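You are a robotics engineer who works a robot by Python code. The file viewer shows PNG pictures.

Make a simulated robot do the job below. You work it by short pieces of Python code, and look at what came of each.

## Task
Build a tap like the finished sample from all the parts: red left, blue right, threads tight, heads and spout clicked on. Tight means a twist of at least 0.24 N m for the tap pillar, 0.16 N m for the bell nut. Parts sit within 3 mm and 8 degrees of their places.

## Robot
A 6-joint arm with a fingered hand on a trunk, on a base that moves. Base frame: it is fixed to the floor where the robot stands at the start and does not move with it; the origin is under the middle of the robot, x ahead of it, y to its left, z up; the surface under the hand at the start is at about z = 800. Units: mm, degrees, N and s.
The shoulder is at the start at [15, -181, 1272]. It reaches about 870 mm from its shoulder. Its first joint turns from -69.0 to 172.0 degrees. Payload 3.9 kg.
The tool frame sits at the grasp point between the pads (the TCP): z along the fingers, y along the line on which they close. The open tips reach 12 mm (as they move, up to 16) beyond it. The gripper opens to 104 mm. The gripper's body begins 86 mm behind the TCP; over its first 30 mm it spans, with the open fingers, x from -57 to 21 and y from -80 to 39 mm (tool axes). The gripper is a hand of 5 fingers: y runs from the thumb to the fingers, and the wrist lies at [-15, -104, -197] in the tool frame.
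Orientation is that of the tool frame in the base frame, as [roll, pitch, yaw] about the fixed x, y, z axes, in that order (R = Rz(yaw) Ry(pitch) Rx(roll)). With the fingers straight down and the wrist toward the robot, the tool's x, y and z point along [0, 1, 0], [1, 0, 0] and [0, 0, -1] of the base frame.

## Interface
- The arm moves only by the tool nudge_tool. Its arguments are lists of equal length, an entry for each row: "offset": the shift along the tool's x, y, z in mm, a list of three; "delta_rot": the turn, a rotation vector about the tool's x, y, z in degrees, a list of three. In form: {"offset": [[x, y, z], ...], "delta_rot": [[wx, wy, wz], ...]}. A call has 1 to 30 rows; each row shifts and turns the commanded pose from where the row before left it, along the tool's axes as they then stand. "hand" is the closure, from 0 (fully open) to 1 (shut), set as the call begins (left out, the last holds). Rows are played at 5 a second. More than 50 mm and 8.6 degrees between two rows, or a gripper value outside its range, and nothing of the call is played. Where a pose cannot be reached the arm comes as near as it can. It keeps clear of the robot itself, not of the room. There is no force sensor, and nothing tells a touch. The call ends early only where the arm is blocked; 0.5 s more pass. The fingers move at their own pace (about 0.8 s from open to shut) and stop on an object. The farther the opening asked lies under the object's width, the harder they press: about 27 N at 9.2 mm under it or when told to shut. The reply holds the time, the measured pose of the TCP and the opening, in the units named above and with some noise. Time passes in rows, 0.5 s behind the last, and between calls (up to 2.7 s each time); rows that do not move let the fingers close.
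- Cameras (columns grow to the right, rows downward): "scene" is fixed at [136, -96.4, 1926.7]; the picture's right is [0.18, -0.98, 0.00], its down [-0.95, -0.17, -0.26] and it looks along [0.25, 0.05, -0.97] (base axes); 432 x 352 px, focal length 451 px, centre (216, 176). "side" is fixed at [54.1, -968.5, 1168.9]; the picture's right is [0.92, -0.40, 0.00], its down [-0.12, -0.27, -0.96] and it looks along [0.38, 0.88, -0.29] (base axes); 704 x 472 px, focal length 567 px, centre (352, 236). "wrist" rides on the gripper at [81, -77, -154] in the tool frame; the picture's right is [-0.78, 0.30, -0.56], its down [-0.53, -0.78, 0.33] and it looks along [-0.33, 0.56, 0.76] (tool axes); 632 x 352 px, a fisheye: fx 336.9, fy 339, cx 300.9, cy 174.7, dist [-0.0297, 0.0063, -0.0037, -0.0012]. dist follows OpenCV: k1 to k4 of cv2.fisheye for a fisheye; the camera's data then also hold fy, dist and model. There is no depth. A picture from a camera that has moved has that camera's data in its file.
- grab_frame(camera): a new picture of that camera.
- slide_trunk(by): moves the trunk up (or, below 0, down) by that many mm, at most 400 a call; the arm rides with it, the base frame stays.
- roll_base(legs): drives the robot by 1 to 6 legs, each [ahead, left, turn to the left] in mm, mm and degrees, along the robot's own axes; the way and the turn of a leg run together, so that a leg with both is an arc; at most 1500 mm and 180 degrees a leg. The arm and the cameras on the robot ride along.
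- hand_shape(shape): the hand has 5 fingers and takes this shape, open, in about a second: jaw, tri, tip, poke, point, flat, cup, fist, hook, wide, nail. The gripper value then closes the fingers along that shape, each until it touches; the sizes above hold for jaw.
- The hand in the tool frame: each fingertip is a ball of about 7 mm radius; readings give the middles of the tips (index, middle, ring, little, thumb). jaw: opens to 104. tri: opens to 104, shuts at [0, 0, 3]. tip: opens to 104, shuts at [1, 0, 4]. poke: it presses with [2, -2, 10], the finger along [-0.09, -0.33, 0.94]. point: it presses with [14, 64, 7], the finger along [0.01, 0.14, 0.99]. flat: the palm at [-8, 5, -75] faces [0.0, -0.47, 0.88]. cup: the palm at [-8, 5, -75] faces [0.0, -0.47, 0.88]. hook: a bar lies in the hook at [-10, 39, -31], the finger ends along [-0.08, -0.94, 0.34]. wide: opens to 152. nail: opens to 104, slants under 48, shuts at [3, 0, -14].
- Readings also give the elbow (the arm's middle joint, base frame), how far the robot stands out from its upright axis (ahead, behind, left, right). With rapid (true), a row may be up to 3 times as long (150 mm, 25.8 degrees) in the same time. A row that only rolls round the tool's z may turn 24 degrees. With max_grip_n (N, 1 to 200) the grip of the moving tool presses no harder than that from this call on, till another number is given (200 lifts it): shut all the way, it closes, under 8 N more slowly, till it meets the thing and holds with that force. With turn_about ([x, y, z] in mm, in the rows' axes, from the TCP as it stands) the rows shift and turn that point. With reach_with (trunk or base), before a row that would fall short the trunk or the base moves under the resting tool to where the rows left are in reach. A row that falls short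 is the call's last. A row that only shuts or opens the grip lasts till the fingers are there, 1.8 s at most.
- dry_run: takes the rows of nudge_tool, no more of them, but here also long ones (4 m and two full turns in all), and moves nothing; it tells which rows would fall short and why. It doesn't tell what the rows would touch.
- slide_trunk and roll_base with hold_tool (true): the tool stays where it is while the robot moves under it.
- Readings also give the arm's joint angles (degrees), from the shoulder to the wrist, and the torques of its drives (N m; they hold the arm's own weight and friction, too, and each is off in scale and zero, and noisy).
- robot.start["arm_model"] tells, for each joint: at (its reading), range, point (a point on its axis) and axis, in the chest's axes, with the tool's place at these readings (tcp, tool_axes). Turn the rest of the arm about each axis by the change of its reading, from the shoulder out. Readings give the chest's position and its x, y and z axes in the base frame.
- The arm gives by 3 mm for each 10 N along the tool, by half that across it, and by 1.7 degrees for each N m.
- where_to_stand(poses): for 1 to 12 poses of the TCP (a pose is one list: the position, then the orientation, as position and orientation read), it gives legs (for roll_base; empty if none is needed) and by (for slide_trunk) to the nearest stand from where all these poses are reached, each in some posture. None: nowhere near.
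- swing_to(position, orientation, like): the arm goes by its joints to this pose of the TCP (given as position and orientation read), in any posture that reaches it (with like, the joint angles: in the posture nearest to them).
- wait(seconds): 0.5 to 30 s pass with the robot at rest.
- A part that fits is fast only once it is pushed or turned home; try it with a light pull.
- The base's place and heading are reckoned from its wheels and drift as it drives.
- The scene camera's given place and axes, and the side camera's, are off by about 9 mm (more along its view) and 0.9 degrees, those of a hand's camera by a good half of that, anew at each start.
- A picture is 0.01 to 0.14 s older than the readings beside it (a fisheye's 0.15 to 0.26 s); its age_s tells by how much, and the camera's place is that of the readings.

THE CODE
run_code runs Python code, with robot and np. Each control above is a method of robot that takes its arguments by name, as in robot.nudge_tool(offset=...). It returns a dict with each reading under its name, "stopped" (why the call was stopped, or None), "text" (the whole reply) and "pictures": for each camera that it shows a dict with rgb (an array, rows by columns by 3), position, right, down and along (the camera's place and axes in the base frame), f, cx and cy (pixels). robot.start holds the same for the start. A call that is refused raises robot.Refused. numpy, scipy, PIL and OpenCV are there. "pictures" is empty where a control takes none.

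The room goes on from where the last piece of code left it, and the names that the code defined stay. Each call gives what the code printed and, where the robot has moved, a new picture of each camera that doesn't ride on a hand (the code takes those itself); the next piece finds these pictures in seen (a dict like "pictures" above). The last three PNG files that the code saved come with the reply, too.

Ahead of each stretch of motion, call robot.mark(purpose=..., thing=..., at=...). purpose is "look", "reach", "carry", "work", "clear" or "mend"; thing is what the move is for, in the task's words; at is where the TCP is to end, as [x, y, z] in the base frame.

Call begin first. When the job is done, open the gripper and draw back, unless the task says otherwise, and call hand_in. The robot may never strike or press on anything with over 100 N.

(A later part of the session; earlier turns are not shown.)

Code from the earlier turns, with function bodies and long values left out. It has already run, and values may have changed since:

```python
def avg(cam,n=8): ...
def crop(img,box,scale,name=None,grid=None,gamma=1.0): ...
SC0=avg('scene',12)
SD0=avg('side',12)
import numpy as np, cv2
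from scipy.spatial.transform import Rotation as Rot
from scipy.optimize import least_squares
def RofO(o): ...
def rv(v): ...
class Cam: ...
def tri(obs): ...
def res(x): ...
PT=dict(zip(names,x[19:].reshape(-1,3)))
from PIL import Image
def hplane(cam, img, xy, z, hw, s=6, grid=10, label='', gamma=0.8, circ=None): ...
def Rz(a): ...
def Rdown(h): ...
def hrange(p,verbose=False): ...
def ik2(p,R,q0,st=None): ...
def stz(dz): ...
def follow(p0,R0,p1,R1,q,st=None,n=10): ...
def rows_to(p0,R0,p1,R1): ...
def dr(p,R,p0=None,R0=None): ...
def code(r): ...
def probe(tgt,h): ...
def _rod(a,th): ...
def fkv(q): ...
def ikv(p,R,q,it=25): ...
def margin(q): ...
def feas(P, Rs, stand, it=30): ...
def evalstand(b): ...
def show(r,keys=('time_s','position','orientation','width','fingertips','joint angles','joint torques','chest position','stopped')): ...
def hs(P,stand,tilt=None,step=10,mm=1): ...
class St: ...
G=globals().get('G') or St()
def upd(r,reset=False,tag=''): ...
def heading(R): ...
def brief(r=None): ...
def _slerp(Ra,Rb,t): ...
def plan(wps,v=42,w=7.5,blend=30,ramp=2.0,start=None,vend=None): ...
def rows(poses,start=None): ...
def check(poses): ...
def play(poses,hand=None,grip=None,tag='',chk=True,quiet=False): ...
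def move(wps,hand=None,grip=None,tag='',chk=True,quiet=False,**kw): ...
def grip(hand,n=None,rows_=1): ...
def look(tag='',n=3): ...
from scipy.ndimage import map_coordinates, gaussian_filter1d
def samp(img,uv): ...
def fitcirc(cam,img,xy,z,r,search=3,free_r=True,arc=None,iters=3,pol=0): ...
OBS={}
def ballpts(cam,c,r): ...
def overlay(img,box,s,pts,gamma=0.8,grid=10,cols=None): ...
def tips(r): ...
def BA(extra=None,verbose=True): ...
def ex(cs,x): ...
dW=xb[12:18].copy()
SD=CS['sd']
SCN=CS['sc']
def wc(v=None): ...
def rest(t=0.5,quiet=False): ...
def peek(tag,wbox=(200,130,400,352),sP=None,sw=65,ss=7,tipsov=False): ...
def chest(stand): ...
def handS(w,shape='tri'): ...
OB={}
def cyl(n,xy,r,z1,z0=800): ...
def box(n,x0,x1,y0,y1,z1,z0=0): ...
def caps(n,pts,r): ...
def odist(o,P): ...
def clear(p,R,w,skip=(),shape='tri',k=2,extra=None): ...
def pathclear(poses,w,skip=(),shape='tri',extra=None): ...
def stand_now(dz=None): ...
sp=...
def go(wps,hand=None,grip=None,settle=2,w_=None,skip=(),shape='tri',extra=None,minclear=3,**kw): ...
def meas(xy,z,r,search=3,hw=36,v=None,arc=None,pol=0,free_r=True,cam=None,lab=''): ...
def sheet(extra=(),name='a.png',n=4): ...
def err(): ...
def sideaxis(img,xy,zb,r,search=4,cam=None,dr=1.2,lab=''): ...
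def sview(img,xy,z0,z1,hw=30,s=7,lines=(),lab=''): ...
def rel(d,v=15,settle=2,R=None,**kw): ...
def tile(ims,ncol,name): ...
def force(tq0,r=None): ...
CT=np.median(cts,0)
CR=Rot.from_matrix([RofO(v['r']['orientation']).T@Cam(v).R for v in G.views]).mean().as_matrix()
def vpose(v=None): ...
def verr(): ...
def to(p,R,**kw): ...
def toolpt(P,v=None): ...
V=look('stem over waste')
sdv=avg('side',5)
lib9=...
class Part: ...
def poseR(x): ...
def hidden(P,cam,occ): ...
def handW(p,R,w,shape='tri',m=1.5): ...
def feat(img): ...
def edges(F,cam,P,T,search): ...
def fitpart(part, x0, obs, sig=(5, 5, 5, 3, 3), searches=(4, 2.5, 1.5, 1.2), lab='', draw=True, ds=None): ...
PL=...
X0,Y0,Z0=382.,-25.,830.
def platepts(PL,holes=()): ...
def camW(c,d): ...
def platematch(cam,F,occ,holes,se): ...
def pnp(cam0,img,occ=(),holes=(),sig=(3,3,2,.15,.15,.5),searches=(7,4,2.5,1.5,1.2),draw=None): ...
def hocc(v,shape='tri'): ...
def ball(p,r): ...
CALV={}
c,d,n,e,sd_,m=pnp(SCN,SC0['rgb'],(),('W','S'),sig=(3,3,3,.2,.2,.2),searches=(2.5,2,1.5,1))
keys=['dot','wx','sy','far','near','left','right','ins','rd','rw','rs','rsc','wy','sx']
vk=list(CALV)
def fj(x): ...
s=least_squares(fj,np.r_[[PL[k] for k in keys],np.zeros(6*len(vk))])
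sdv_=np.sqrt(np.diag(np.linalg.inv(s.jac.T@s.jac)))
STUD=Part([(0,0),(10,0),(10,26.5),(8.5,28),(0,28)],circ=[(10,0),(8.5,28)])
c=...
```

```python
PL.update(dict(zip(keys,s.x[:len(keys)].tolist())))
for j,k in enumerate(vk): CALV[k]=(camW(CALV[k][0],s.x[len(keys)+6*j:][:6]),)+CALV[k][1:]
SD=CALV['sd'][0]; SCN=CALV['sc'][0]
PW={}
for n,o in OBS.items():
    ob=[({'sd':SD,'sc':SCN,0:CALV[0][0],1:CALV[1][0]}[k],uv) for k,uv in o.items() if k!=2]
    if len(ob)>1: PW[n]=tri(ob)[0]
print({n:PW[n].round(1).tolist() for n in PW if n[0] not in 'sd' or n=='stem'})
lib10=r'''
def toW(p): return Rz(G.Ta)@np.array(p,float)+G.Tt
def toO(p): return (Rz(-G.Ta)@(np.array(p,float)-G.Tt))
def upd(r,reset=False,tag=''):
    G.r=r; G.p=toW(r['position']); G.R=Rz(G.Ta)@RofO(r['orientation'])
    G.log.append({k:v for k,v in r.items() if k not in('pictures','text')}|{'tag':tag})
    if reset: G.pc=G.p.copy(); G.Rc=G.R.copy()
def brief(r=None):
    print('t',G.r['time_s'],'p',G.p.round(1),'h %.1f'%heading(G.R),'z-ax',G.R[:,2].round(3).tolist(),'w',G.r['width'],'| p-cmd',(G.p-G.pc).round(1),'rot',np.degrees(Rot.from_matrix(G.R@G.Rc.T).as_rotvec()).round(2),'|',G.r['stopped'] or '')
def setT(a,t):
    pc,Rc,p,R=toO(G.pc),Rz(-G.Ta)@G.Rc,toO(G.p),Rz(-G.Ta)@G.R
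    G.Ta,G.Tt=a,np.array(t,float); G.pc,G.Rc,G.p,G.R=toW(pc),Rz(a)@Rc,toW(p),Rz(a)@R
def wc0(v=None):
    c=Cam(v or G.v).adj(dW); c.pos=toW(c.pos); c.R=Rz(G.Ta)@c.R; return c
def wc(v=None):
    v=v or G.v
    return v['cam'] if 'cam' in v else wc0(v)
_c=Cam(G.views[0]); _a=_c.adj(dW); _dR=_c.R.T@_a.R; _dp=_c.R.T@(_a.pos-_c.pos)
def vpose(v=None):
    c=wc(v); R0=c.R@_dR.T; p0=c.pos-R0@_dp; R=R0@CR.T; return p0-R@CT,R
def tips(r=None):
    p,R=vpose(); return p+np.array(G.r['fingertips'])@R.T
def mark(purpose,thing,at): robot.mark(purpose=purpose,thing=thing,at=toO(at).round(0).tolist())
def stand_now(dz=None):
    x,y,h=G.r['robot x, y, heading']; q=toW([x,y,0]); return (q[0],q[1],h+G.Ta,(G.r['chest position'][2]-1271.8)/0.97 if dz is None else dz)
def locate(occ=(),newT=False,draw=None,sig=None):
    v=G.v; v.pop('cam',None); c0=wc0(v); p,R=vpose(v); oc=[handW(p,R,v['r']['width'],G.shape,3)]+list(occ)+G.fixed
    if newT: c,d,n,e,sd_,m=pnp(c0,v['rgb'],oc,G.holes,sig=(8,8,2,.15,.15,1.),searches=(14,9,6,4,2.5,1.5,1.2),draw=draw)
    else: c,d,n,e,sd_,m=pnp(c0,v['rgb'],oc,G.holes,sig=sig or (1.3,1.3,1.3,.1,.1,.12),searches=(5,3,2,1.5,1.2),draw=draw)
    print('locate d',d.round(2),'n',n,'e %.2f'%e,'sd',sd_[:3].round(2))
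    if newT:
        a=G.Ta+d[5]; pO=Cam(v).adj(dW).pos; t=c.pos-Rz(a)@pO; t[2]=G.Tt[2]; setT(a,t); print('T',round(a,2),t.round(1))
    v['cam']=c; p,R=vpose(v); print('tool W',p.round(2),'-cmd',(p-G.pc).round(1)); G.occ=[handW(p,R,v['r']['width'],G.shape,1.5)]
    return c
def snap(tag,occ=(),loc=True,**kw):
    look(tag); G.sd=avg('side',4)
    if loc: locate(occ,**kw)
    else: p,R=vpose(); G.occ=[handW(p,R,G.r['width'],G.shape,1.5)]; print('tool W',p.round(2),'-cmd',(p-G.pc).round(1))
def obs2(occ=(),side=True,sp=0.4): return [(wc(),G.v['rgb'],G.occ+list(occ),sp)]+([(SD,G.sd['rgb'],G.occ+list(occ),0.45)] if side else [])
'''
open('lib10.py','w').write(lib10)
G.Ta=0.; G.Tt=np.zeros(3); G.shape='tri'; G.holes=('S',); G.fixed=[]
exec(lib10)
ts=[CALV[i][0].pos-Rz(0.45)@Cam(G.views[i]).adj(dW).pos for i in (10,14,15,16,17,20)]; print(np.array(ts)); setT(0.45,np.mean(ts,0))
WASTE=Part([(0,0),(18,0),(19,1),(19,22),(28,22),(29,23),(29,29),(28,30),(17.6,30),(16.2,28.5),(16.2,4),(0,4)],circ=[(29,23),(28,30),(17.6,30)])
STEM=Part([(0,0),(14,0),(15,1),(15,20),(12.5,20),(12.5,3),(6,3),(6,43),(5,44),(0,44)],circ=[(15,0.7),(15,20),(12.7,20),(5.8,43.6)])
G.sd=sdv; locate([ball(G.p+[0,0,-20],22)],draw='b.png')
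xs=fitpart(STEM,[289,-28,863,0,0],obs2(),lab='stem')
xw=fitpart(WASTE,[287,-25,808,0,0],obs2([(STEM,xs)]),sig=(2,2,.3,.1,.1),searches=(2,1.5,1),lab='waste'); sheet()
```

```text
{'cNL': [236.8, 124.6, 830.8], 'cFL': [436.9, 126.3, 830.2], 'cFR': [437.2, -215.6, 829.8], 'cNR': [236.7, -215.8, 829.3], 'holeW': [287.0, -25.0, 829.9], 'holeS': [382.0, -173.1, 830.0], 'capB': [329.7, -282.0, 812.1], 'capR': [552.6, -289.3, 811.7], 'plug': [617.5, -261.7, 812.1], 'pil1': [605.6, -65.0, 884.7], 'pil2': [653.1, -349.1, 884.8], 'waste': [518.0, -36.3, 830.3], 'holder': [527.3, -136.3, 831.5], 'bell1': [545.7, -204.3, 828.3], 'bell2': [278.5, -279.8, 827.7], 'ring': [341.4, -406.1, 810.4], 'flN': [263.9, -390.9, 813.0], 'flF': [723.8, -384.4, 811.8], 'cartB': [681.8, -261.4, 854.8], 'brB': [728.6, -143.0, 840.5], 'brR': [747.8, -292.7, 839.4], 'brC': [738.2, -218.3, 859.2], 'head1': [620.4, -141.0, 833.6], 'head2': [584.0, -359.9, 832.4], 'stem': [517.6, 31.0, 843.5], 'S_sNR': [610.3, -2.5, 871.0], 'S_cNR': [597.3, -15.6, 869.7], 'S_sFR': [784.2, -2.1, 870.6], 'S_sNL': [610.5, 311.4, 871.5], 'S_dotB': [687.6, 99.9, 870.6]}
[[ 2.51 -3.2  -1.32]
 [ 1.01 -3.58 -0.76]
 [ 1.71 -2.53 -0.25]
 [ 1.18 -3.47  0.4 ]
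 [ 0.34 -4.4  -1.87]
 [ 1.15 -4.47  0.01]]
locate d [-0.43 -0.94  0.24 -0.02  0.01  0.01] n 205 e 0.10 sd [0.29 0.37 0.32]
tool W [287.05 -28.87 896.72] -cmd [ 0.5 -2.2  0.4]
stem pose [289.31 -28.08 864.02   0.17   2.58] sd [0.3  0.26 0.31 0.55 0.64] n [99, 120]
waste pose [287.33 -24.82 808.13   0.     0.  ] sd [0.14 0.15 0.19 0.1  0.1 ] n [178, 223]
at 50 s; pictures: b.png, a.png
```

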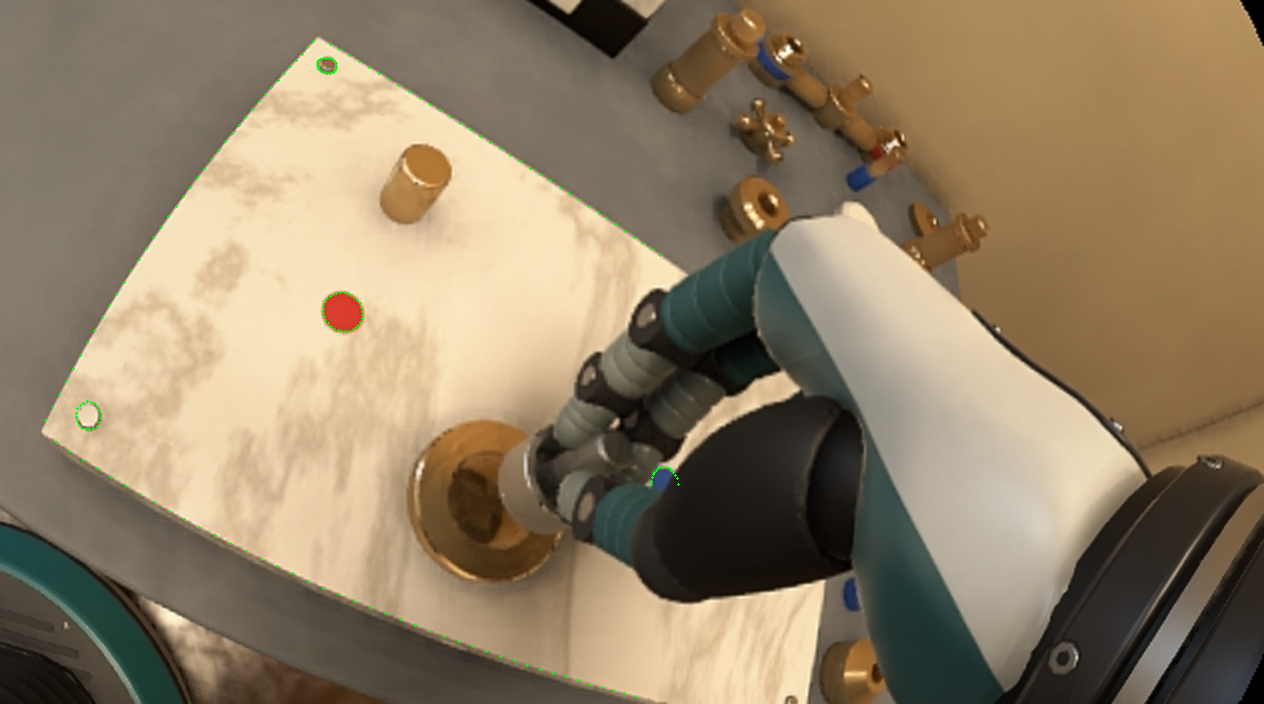

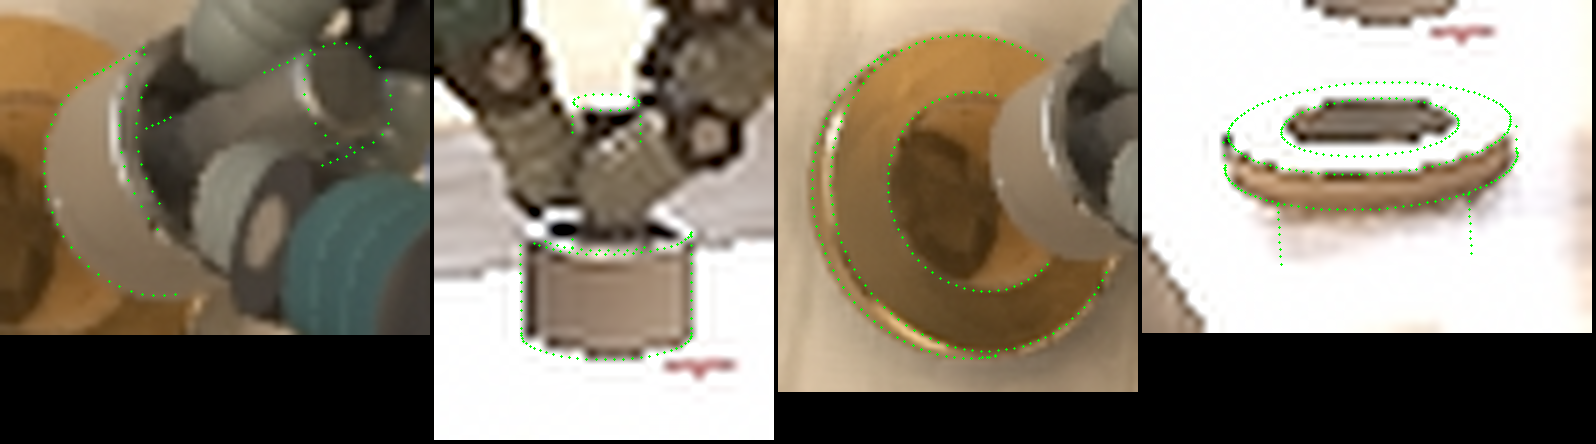

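```python
def aim(x,tgt,tilt=1.0,yaw=0):
    # new commanded pose that brings held part (pose x) to tgt (3), upright
    dR=Rz(yaw)@rv([-x[3]*tilt,-x[4]*tilt,0]); p,R=vpose()
    return np.array(tgt,float)+dR@(p-x[:3])-(p-G.pc), dR@G.Rc
def hold(x):
    p,R=vpose(); G.hp=R.T@(x[:3]-p); G.ha=R.T@poseR(x)[:,2]; print('in hand',G.hp.round(2),G.ha.round(3))
def pred():
    p,R=vpose(); a=R@G.ha; return np.r_[p+R@G.hp,np.degrees(-np.arcsin(a[1])),np.degrees(np.arcsin(a[0]))]
def glide(p,R,v=15,settle=2,**kw):
    P=plan([(p,R)],v=v,w=4); return play(P+[P[-1]]*settle,chk=False,**kw)
hold(xs); G.fixed=[(WASTE,xw)]
p,R=aim(xs,[287.3,-24.8,842]); glide(p,R,v=12)
snap('stem near',[ball(G.p+[0,0,-20],22)]); print(pred())
xs=fitpart(STEM,pred(),obs2(),sig=(1.5,1.5,1,1.5,1.5),searches=(2.5,1.5,1),lab='stem'); sheet()
```

```text
in hand [ 0.95  2.27 32.7 ] [ 0.    0.04 -1.  ]
t 51.4 p [282.9 -24.6 874.6] h -4.4 z-ax [0.043, -0.003, -0.999] w 1.8 | p-cmd [-0.1 -1.3  0.3] rot [-0.03  0.09  0.2 ] | 
locate d [-0.17  0.51  0.38 -0.01  0.03 -0.05] n 197 e 0.10 sd [0.24 0.34 0.34]
tool W [283.06 -24.96 874.54] -cmd [ 0.  -1.7  0.3]
[286.85 -24.31 841.97  -0.1   -0.11]
stem pose [286.93 -24.76 841.15  -0.36   1.03] sd [0.3  0.27 0.27 0.57 0.6 ] n [98, 135]
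at 51 s; pictures: scene, side, a.png
```

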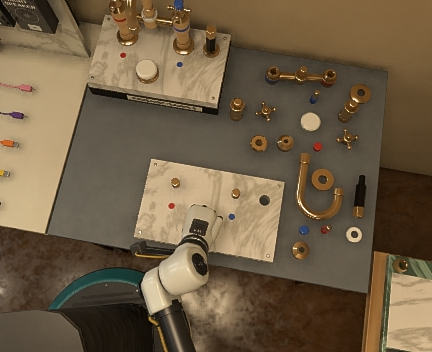

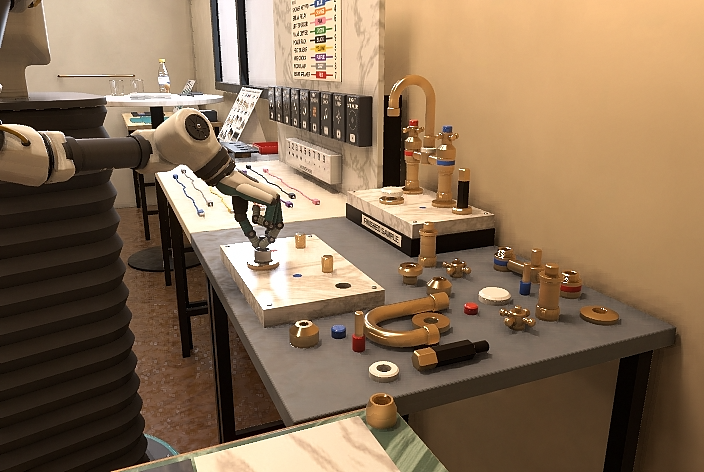

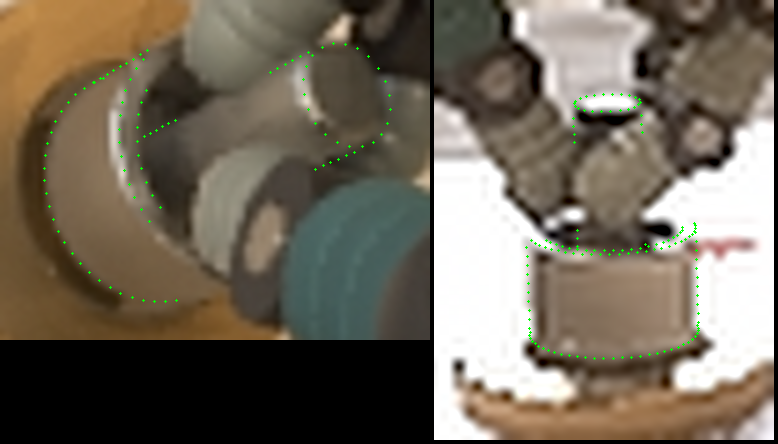

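```python
tq0=np.array(G.r['joint torques']); p=G.pc+[0.3,0,0]
play([(p+[0,0,-z],G.Rc) for z in (1.5,4.5,9,14,19,23,24)],chk=False); print(force(tq0))
mark('clear','strainer stem',[286,-25,885])
p=G.pc.copy(); play([(p,G.Rc)]*2+[(p+[0,0,z],G.Rc) for z in (5,15,27,35,35,35)],hand=0.7,chk=False)
snap('stem in',[ball([287,-25,845],25)])
xs=fitpart(STEM,[287.3,-24.8,812,0,0],obs2([(WASTE,xw)]),sig=(1,1,4,1.5,1.5),searches=(3,2,1.5,1),lab='stem')
sheet([sview(G.sd['rgb'],xw,820,875,35,7),crop(G.v['rgb'],(200,170,350,310),4,grid=10)])
```

```text
t 53.0 p [285.1 -24.1 851.2] h -4.4 z-ax [0.043, -0.003, -0.999] w 1.8 | p-cmd [ 1.8 -0.8  0.9] rot [-0.03  0.09  0.2 ] | 
[-1.84 -1.14  0.95]
t 55.6 p [284.7 -22.1 886. ] h -4.4 z-ax [0.043, -0.003, -0.999] w 33.7 | p-cmd [1.3 1.2 0.7] rot [-0.03  0.09  0.2 ] | 
locate d [-1.04 -0.23 -0.35  0.04  0.02 -0.09] n 204 e 0.10 sd [0.26 0.35 0.31]
tool W [285.34 -22.62 885.49] -cmd [2.  0.7 0.3]
stem pose [286.87 -23.98 812.27  -0.59   0.2 ] sd [0.38 0.44 0.5  0.7  0.62] n [101, 68]
at 56 s; pictures: scene, side, a.png
```

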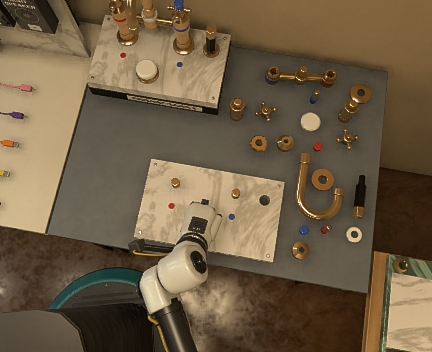

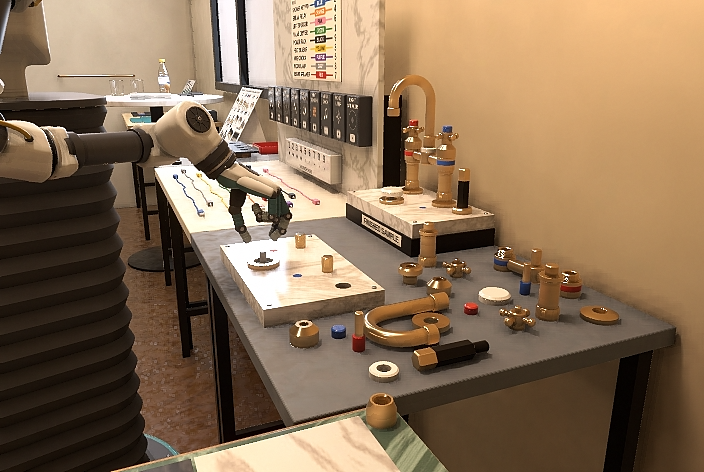

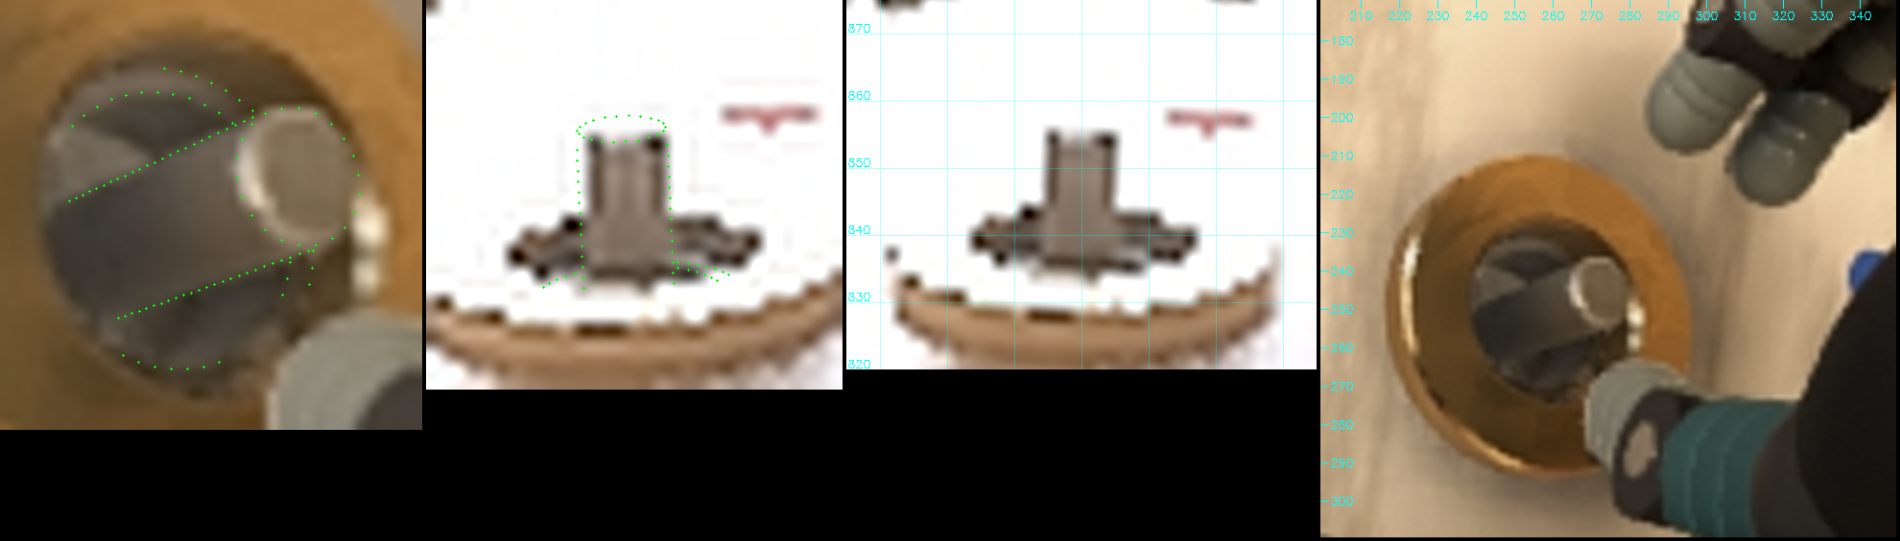

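```python
OB.clear()
Q={n:PW[n].copy() for n in PW}; Q['flN']=np.array([466.3,-311.8,812.]); Q['cartR']=np.array([331.8,-335,855.]); Q['studL']=np.array([382.3,50,858]); Q['studR']=np.array([382.3,-100,858])
box('wall',808,900,-2000,2000,3000); box('table',206,806,-454,346,800); box('plate',236.8,437,-215.5,125,830); box('sample',597,798,-16,326,870); box('sampletap',620,770,0,290,1150); box('nbtable',-300,312,-1200,-460,835)
for n,r_,z in [('studL',10,858),('studR',10,858),('capB',10.5,812),('capR',10.5,812),('plug',26,812),('pil1',17.5,885),('pil2',17.5,885),('holder',22,831),('bell1',20.5,828),('bell2',20.5,828),('ring',19,810),('flN',28,812),('flF',28,812),('cartB',8.5,855),('cartR',8.5,855),('brB',19,840),('brR',19,840),('brC',17,860),('head1',27,833),('head2',27,833)]: cyl(n,Q[n],r_,z)
cyl('waste',[287,-25],29,838); cyl('waste.pin',[287,-25],6,856)
caps('bridge.bar',[Q['brB']*t+Q['brR']*(1-t)-[0,0,27] for t in np.linspace(0,1,16)],10)
caps('spout',np.array(sp)+[0.3,1.3,0],12.5); caps('spray',np.array([[x,-410,811] for x in np.arange(392,490,8)]),13)
def options(p,w,skip,H=range(-90,91,15),shape='tri',st=None):
    print('reach',hs(p,st or stand_now()),[(h,)+clear(p,Rdown(h),w,tuple(skip)+('table',),shape,1)[0] for h in H])
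options([527.3,-136.3,829],58,['holder']); options([527.3,-136.3,880],58,['holder'],[]); options([382,-173.4,850],50,['plate'])
def changed():
    s=avg('scene',4); 
    ims=[hplane(SCN,s['rgb'],Q[n],Q[n][2],30,3,grid=0,circ=[6],label=n) for n in OB if n in Q]
    tile(ims,8,'c.png'); return s
s_=changed()
```

```text
reach [(-70, 30)] [(-90, -2.8, 'bell1'), (-75, -1.9, 'bell1'), (-60, -2.8, 'bell1'), (-45, 2.1, 'bell1'), (-30, 13.2, 'bell1'), (-15, 9.1, 'head1'), (0, 9.8, 'head1'), (15, 10.0, 'head1'), (30, 16.5, 'head1'), (45, 24.3, 'pil1'), (60, 22.3, 'bell1'), (75, 13.0, 'bell1'), (90, 5.9, 'bell1')]
reach [(-80, 40)] []
reach [(-160, 100)] [(-90, 15.8, 'studR'), (-75, 18.7, 'studR'), (-60, 25.9, 'studR'), (-45, 35.4, 'studR'), (-30, 45.2, 'studR'), (-15, 53.9, 'studR'), (0, 54.5, 'studR'), (15, 45.7, 'studR'), (30, 36.9, 'studR'), (45, 25.2, 'studR'), (60, 14.0, 'studR'), (75, 7.4, 'studR'), (90, 9.3, 'studR')]
at 56 s; pictures: c.png
```

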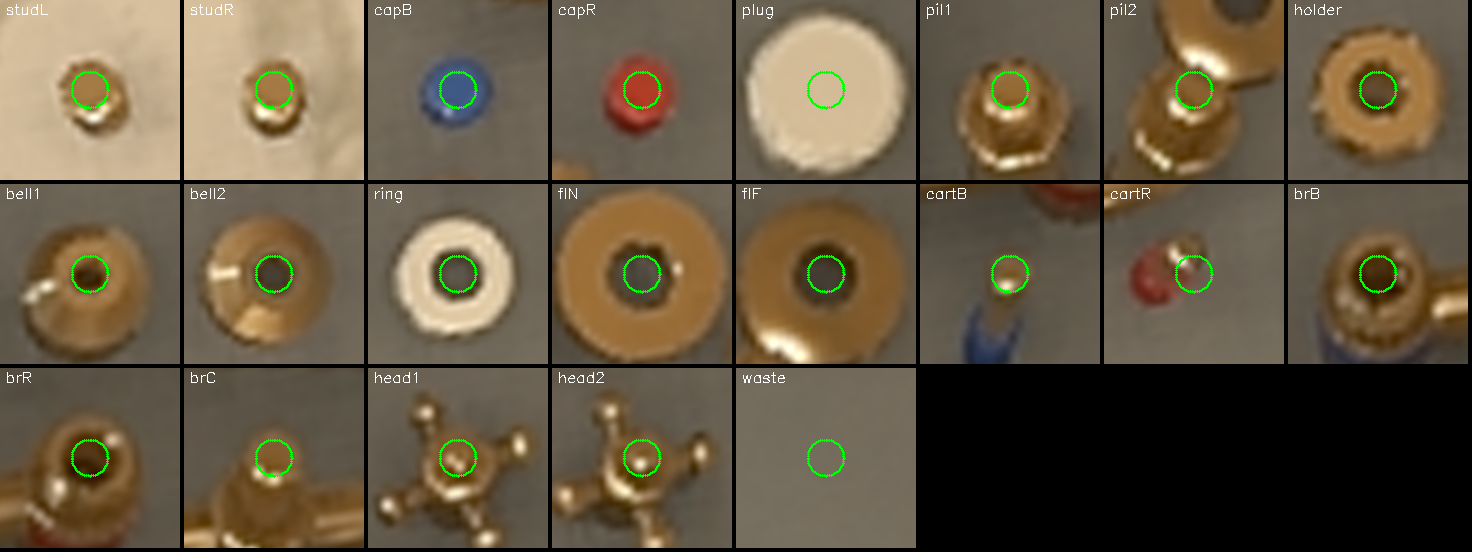

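```python
Q['cartR']=np.array([338.5,-332,855.]); cyl('cartR',Q['cartR'],8.5,855)
BIAS=np.array([1.0,-0.3,0.7])
def to(p,R,**kw): return go([(np.array(p,float)-BIAS,R)],**kw)
HOLDER=Part([(0,0),(11.5,0),(12.5,1),(12.5,20),(21,20),(22,21),(22,28.5),(19.5,31.5),(10,31.5),(8.8,30),(8.8,4),(0,4)],circ=[(12.5,.7),(22,20.6),(19.7,31.4),(9.6,31.4)])
mark('reach','spray holder',[527,-136,829])
go([([400,-70,905],Rdown(-15)),([526,-136,880],Rdown(-25))],hand=0.46,blend=60)
snap('above holder')
xh=fitpart(HOLDER,[527.3,-136.3,800,0,0],obs2(),sig=(3,3,.3,.1,.1),searches=(2.5,1.5,1),lab='holder')
sheet([sview(G.sd['rgb'],xh,790,845,30,8)]); crop(G.v['rgb'],(0,0,632,352),2,'b.png',20)
```

```text
clear [(21.9, 'waste.pin'), (32.2, 'studR'), (35.3, 'waste')] 9
t 58.8 p [ 529.3 -135.9  879.3] h -24.8 z-ax [0.001, 0.002, -1.0] w 54.8 | p-cmd [ 3.3  0.1 -0.7] rot [ 0.09 -0.04  0.25] | 
numpy/_core/fromnumeric.py:3860: RuntimeWarning: Mean of empty slice.
  return _methods._mean(a, axis=axis, dtype=dtype,
numpy/_core/_methods.py:144: RuntimeWarning: invalid value encountered in scalar divide
  ret = ret.dtype.type(ret / rcount)
locate d [0. 0. 0. 0. 0. 0.] n 0 e nan sd [1.3 1.3 1.3]
tool W [ 527.95 -135.96  879.05] -cmd [ 1.9  0.  -1. ]
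holder pose [ 525.69 -137.42  800.08   -0.     -0.  ] sd [0.18 0.18 0.19 0.1  0.1 ] n [129, 206]
at 59 s; pictures: scene, side, a.png, b.png
```

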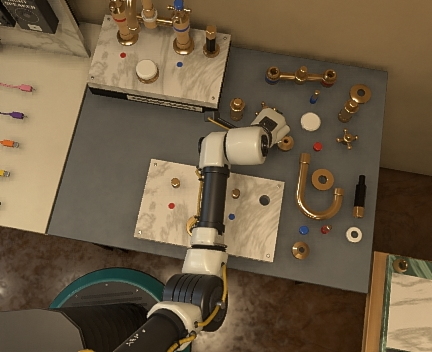

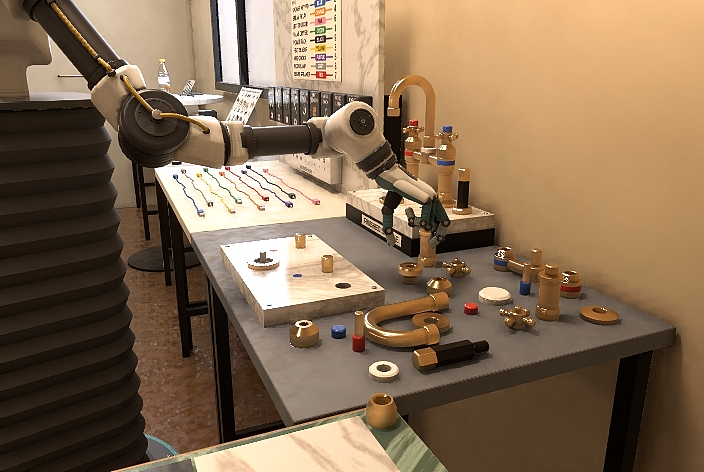

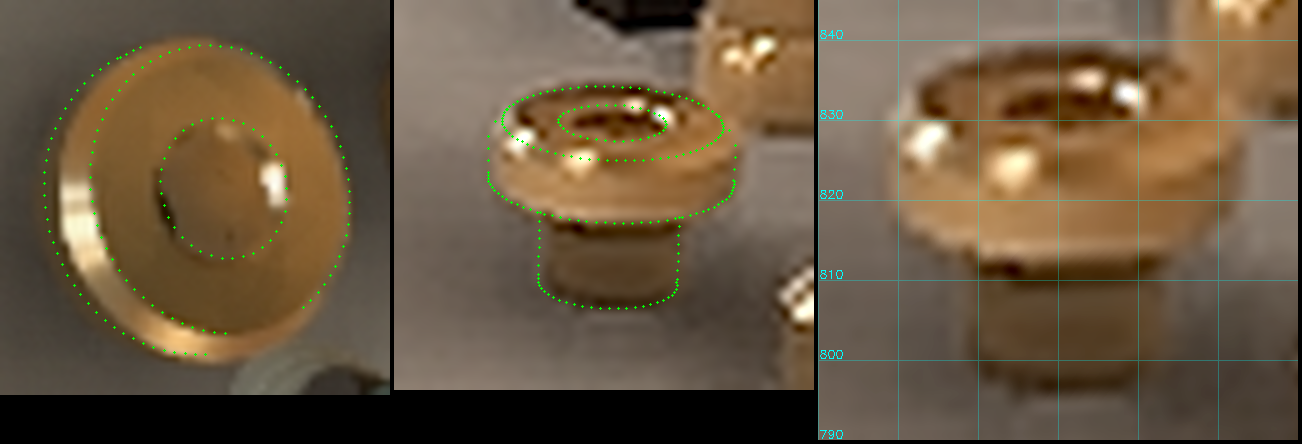

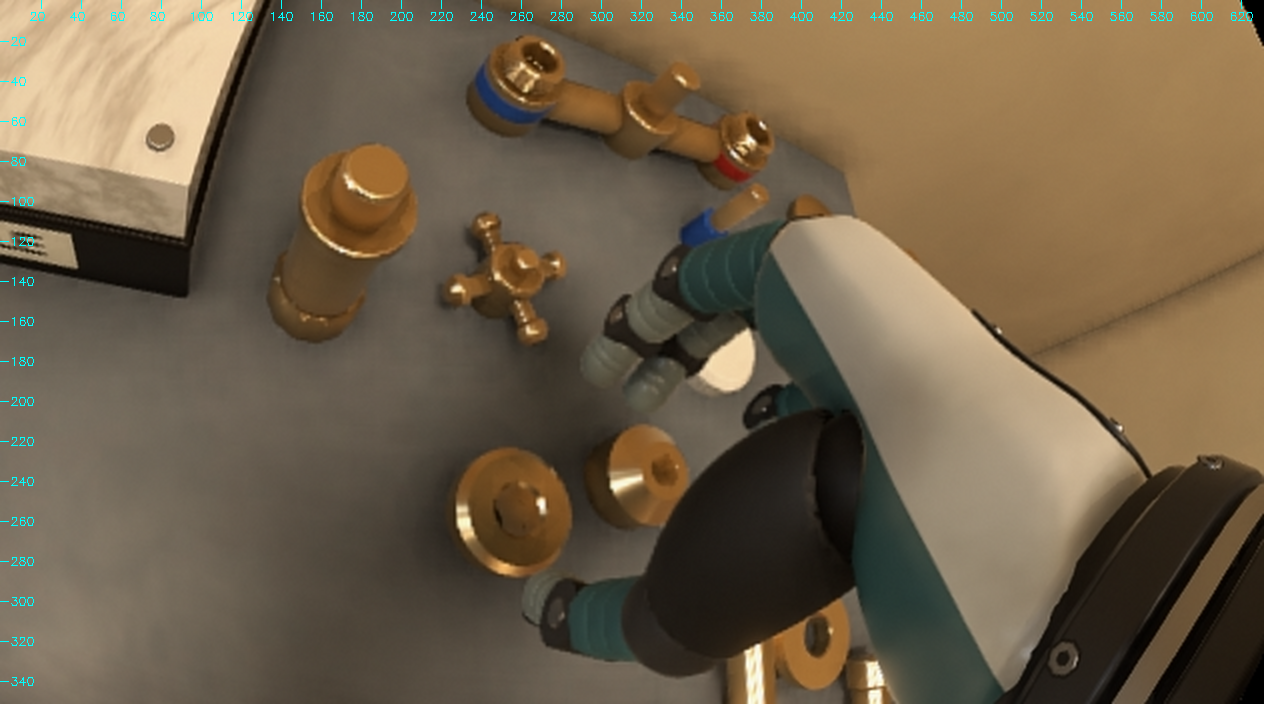

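```python
import warnings; warnings.filterwarnings('ignore')
HOLDER=Part([(0,0),(11.5,0),(12.5,1),(12.5,20),(21,20),(22.2,21),(22.2,29),(19.5,32),(10,32),(8.8,30),(8.8,4),(0,4)],circ=[(12.5,.7),(22.2,20.6),(22.2,29),(19.5,32),(9.6,31.8)])
xh=fitpart(HOLDER,xh,obs2(side=False),sig=(3,3,.1,.1,.1),searches=(2.5,1.5,1),lab='holder')
to([xh[0],xh[1],828],Rdown(-25),v=22,skip=('holder',),settle=0)
grip(0.75,10); print(G.r['fingertips'])
snap('grip holder',loc=False)
xh=fitpart(HOLDER,xh,obs2(side=False),sig=(3,3,.3,1,1),searches=(2.5,1.5,1),lab='holder'); hold(xh)
assert G.r['width']>30
mark('carry','spray holder',[382,-173,845])
go([(G.pc+[0,0,52],G.Rc),([381,-173,878],Rdown(-15))],skip=('holder','table'),extra=[[0,0,16,13]],v=35,blend=25,settle=3)
snap('holder over',[ball(G.p+[0,0,-8],30)],draw='b.png'); print(pred())
xh=fitpart(HOLDER,pred(),obs2(),sig=(1.5,1.5,1,1.5,1.5),searches=(2.5,1.5,1),lab='holder'); hold(xh); sheet()
```

```text
holder pose [ 524.8  -136.45  800.08   -0.      0.  ] sd [0.13 0.14 0.1  0.1  0.1 ] n [209]
clear [(14.5, 'head1'), (15.7, 'bell1'), (15.8, 'table')] 5
t 60.1 p [ 525.6 -137.1  828.5] h -24.8 z-ax [0.001, 0.002, -1.0] w 54.8 | p-cmd [ 1.8 -0.9  1.2] rot [ 0.09 -0.04  0.25] | 
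t 61.3 p [ 526.  -136.8  828.9] h -24.8 z-ax [0.001, 0.002, -1.0] w 36.2 | p-cmd [ 2.2 -0.6  1.6] rot [ 0.09 -0.04  0.25] | 
[[8.8, 26.0, 3.8], [-8.4, 26.1, 4.8], [-24.5, -6.7, -60.1], [-35.1, -8.0, -65.7], [-0.2, -25.7, 3.0]]
tool W [ 527.   -135.63  827.98] -cmd [3.2 0.5 0.7]
holder pose [ 527.49 -135.92  800.13   -0.11   -0.08] sd [0.39 0.34 0.28 0.49 0.74] n [169]
in hand [-0.12  0.57 27.85] [ 0. -0. -1.]
clear [(16.8, 'bell1'), (19.0, 'plate'), (20.3, 'head1')] 8
t 64.2 p [ 381.2 -173.3  880.7] h -15.1 z-ax [0.001, 0.005, -1.0] w 35.5 | p-cmd [ 0.2 -0.3  2.7] rot [ 0.29 -0.08 -0.05] | 
locate d [-0.18 -0.39 -1.08 -0.01  0.01  0.01] n 74 e 0.19 sd [0.36 0.35 0.35]
tool W [ 380.9  -173.45  877.9 ] -cmd [-0.1 -0.4 -0.1]
[ 381.41 -173.6   850.04    0.     -0.07]
holder pose [ 381.69 -172.91  850.03    0.41    0.65] sd [0.32 0.31 0.19 0.52 0.6 ] n [216, 227]
in hand [ 0.61  0.66 27.87] [ 0.    0.01 -1.  ]
at 64 s; pictures: scene, side, b.png, a.png
```

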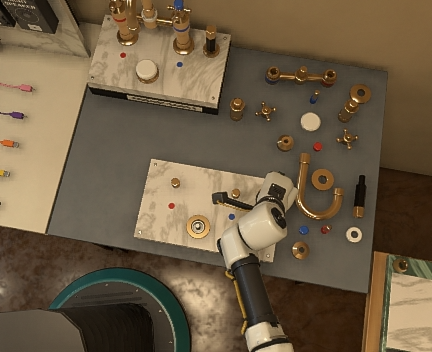

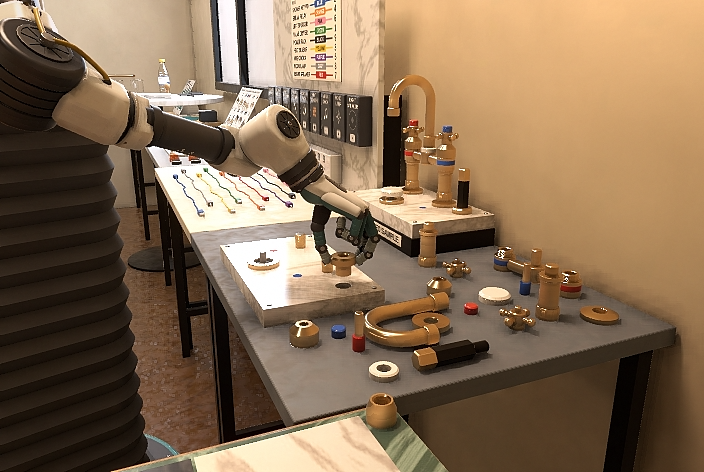

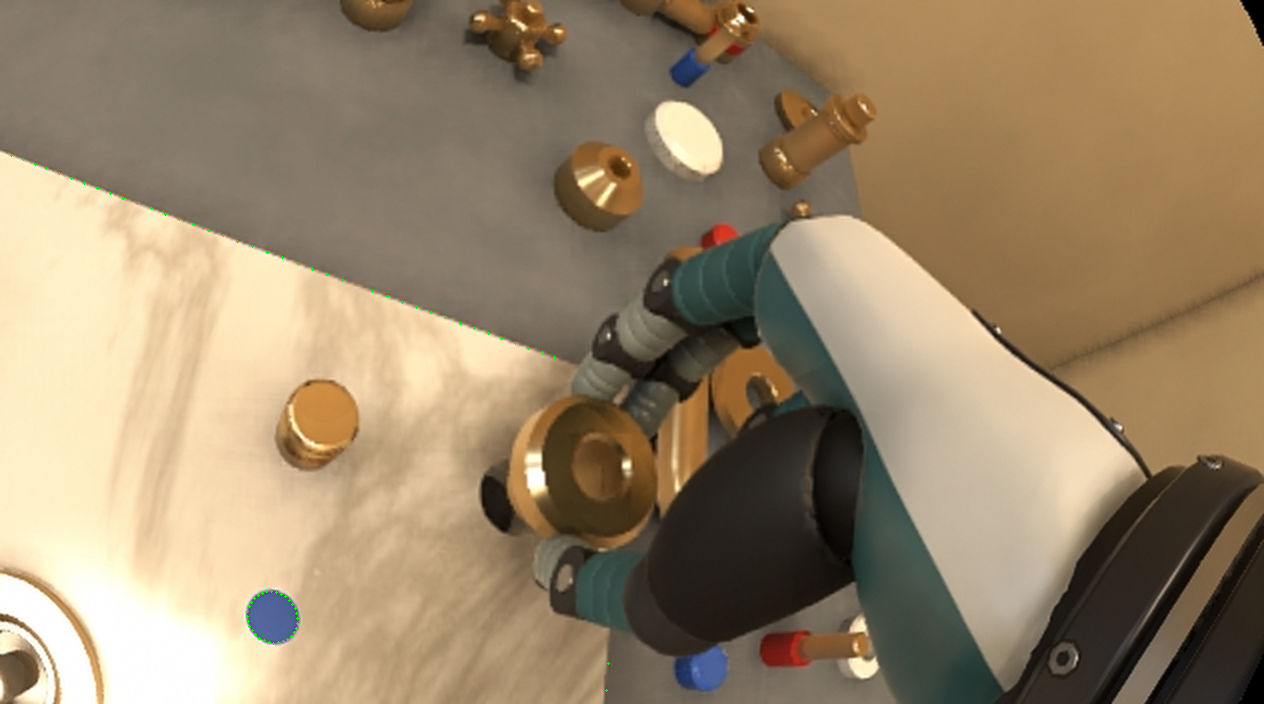

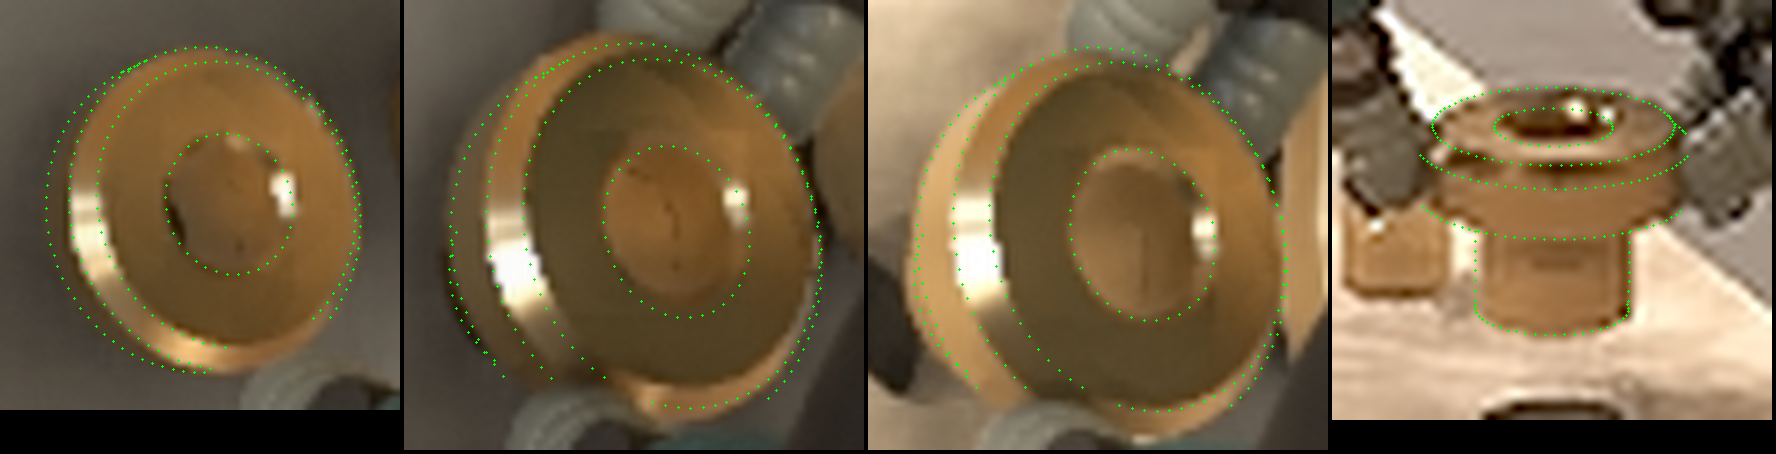

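```python
def approach(part,x,tgt,occr=30,lab='',occ=(),v=12,side=True,tilt=1.0,sig=(1.2,1.2,.8,1,1)):
    p,R=aim(x,tgt,tilt); glide(p,R,v=v)
    snap(lab,[ball(pred()[:3]+[0,0,part.z1/2],occr)]+list(occ)); xp=pred(); print('pred',xp.round(2))
    x=fitpart(part,xp,obs2(occ,side),sig=sig,searches=(2,1.5,1),lab=lab); return x
def push(dxy,zs,hand=None,gripn=None):
    G.tq0=np.array(G.r['joint torques']); G.e0=G.p-G.pc; p=G.pc+np.r_[dxy,0]
    play([(p+[0,0,-z],G.Rc) for z in zs],hand,gripn,chk=False); print('force',force(G.tq0).round(1),'give',(G.p-G.pc-G.e0).round(1))
xh=approach(HOLDER,xh,[381.5,-173.4,833],lab='holder',tilt=0.5); sheet()
e=np.array([382,-173.4])-xh[:2]; print(e)
if np.abs(e).max()<1.2:
    push(e*0.8,(1,3,6,10,14,17.5,18.5)); snap('holder in',[ball(G.p,32)]); xh=fitpart(HOLDER,pred(),obs2(),sig=(1.2,1.2,1.5,1,1),searches=(2,1.5,1),lab='holder'); sheet(name='b.png')
```

```text
t 65.5 p [ 381.4 -174.5  863.3] h -15.1 z-ax [0.01, -0.003, -1.0] w 35.7 | p-cmd [ 0.7 -1.1  2.3] rot [ 0.05 -0.25 -0.05] | 
locate d [-0.02  0.5  -0.63 -0.01 -0.01  0.04] n 74 e 0.15 sd [0.34 0.32 0.31]
tool W [ 381.52 -173.35  861.45] -cmd [0.9 0.  0.5]
pred [ 382.58 -173.01  833.59    0.01    0.1 ]
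holder pose [ 382.46 -173.55  833.31   -0.17    0.46] sd [0.27 0.28 0.19 0.45 0.49] n [219, 231]
[-0.46  0.15]
t 67.2 p [ 381.7 -174.2  845.6] h -15.1 z-ax [0.009, -0.001, -1.0] w 36.2 | p-cmd [ 1.4 -1.   3.1] rot [ 0.17 -0.18 -0.05] | 
force [ 0.1 -0.1  0.2] give [0.7 0.2 0.8]
locate d [ 0.58  0.76  0.32  0.   -0.03  0.03] n 71 e 0.11 sd [0.31 0.29 0.28]
tool W [ 381.87 -173.36  843.26] -cmd [ 1.6 -0.1  0.8]
holder pose [ 382.68 -173.23  815.24    0.44    0.4 ] sd [0.28 0.28 0.18 0.44 0.5 ] n [219, 225]
at 67 s; pictures: scene, side, a.png, b.png
```

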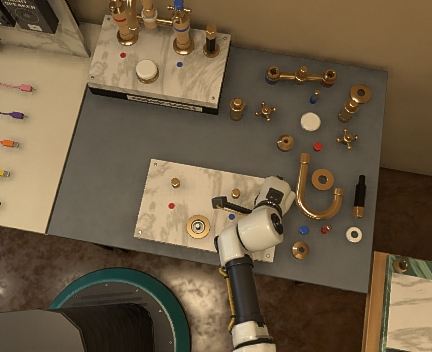

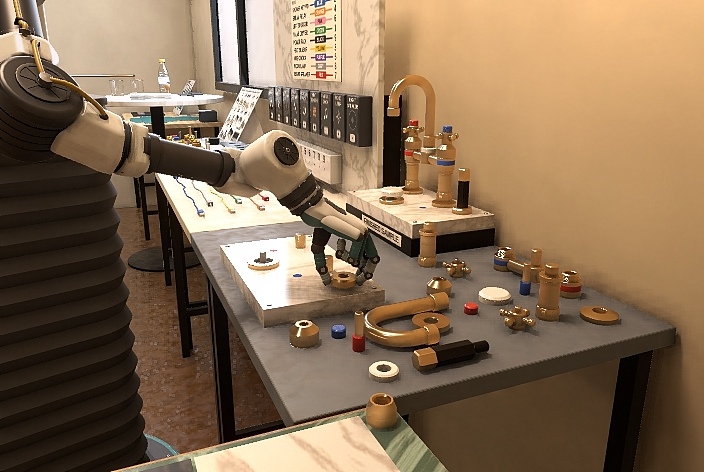

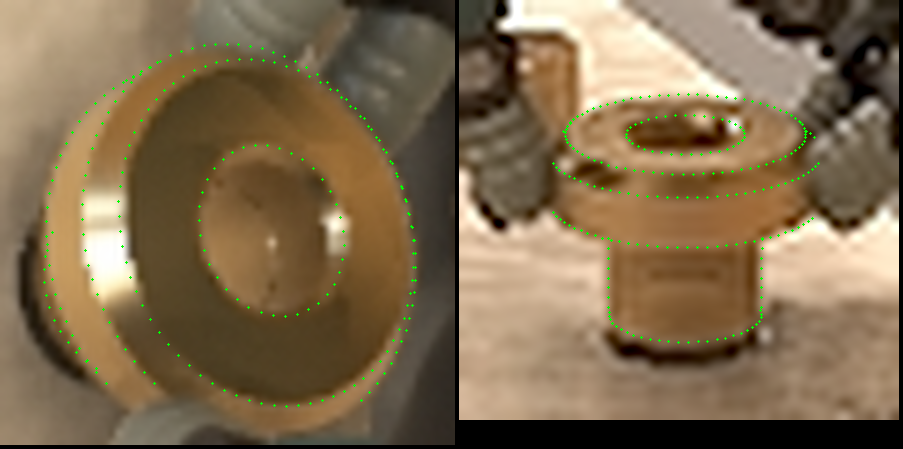

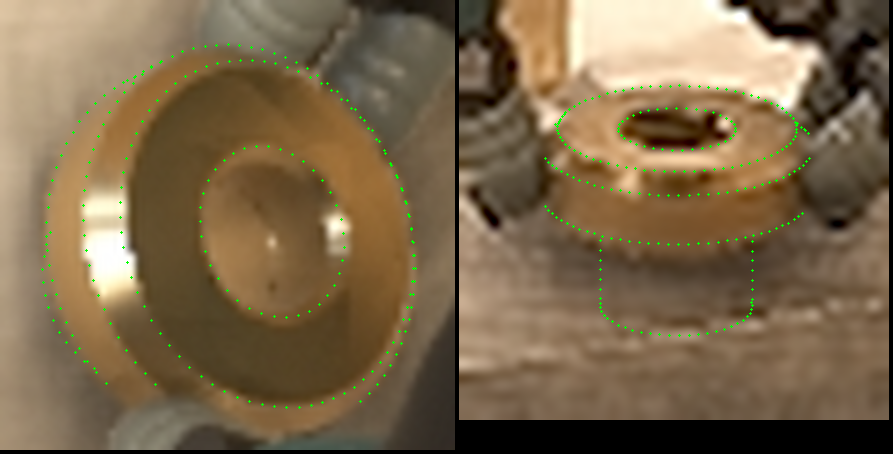

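```python
mark('work','spray holder',[382,-173,850])
p=G.pc.copy(); play([(p,G.Rc)]*2+[(p+[0,0,z],G.Rc) for z in (5,12,17,17)],hand=0.53,chk=False)
G.holes=(); snap('holder released',[ball([382,-173,836],30)]); xh=fitpart(HOLDER,[382,-173.4,811,0,0],obs2(),sig=(1,1,3,1,1),searches=(3,2,1.5,1),lab='holder')
if xh[2]<812:
    push([0,0],(0,0,4,8,11,12.5,12.5),hand=0.84)
    snap('holder pressed',[ball([382,-173,836],30)]); xh=fitpart(HOLDER,xh,obs2(),sig=(1,1,3,1,1),searches=(2,1.5,1),lab='holder')
sheet()
```

```text
t 69.2 p [ 382.5 -173.4  861.1] h -15.1 z-ax [0.01, -0.003, -1.0] w 49.2 | p-cmd [ 2.2 -0.1  1.6] rot [ 0.05 -0.25 -0.05] | 
locate d [ 0.19 -0.32 -3.23 -0.06  0.05  0.03] n 79 e 0.19 sd [0.33 0.3  0.33]
tool W [ 382.69 -174.03  858.62] -cmd [ 2.4 -0.7 -0.8]
holder pose [ 381.67 -173.65  809.93    0.53    0.42] sd [0.28 0.27 0.19 0.46 0.54] n [221, 261]
t 71.8 p [ 383.1 -171.4  852.6] h -14.8 z-ax [0.007, -0.002, -1.0] w 18.5 | p-cmd [2.9 1.9 5.6] rot [ 0.1  -0.06  0.15] | 
force [-4.   1.4 10.3] give [0.7 2.  4. ]
locate d [ 0.32  0.03 -0.48 -0.04  0.01 -0.02] n 78 e 0.19 sd [0.32 0.3  0.32]
tool W [ 383.04 -172.19  852.38] -cmd [2.8 1.1 5.4]
holder pose [ 381.56 -173.84  810.13    0.34    0.59] sd [0.35 0.31 0.22 0.5  0.63] n [140, 202]
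at 72 s; pictures: scene, side, a.png
```

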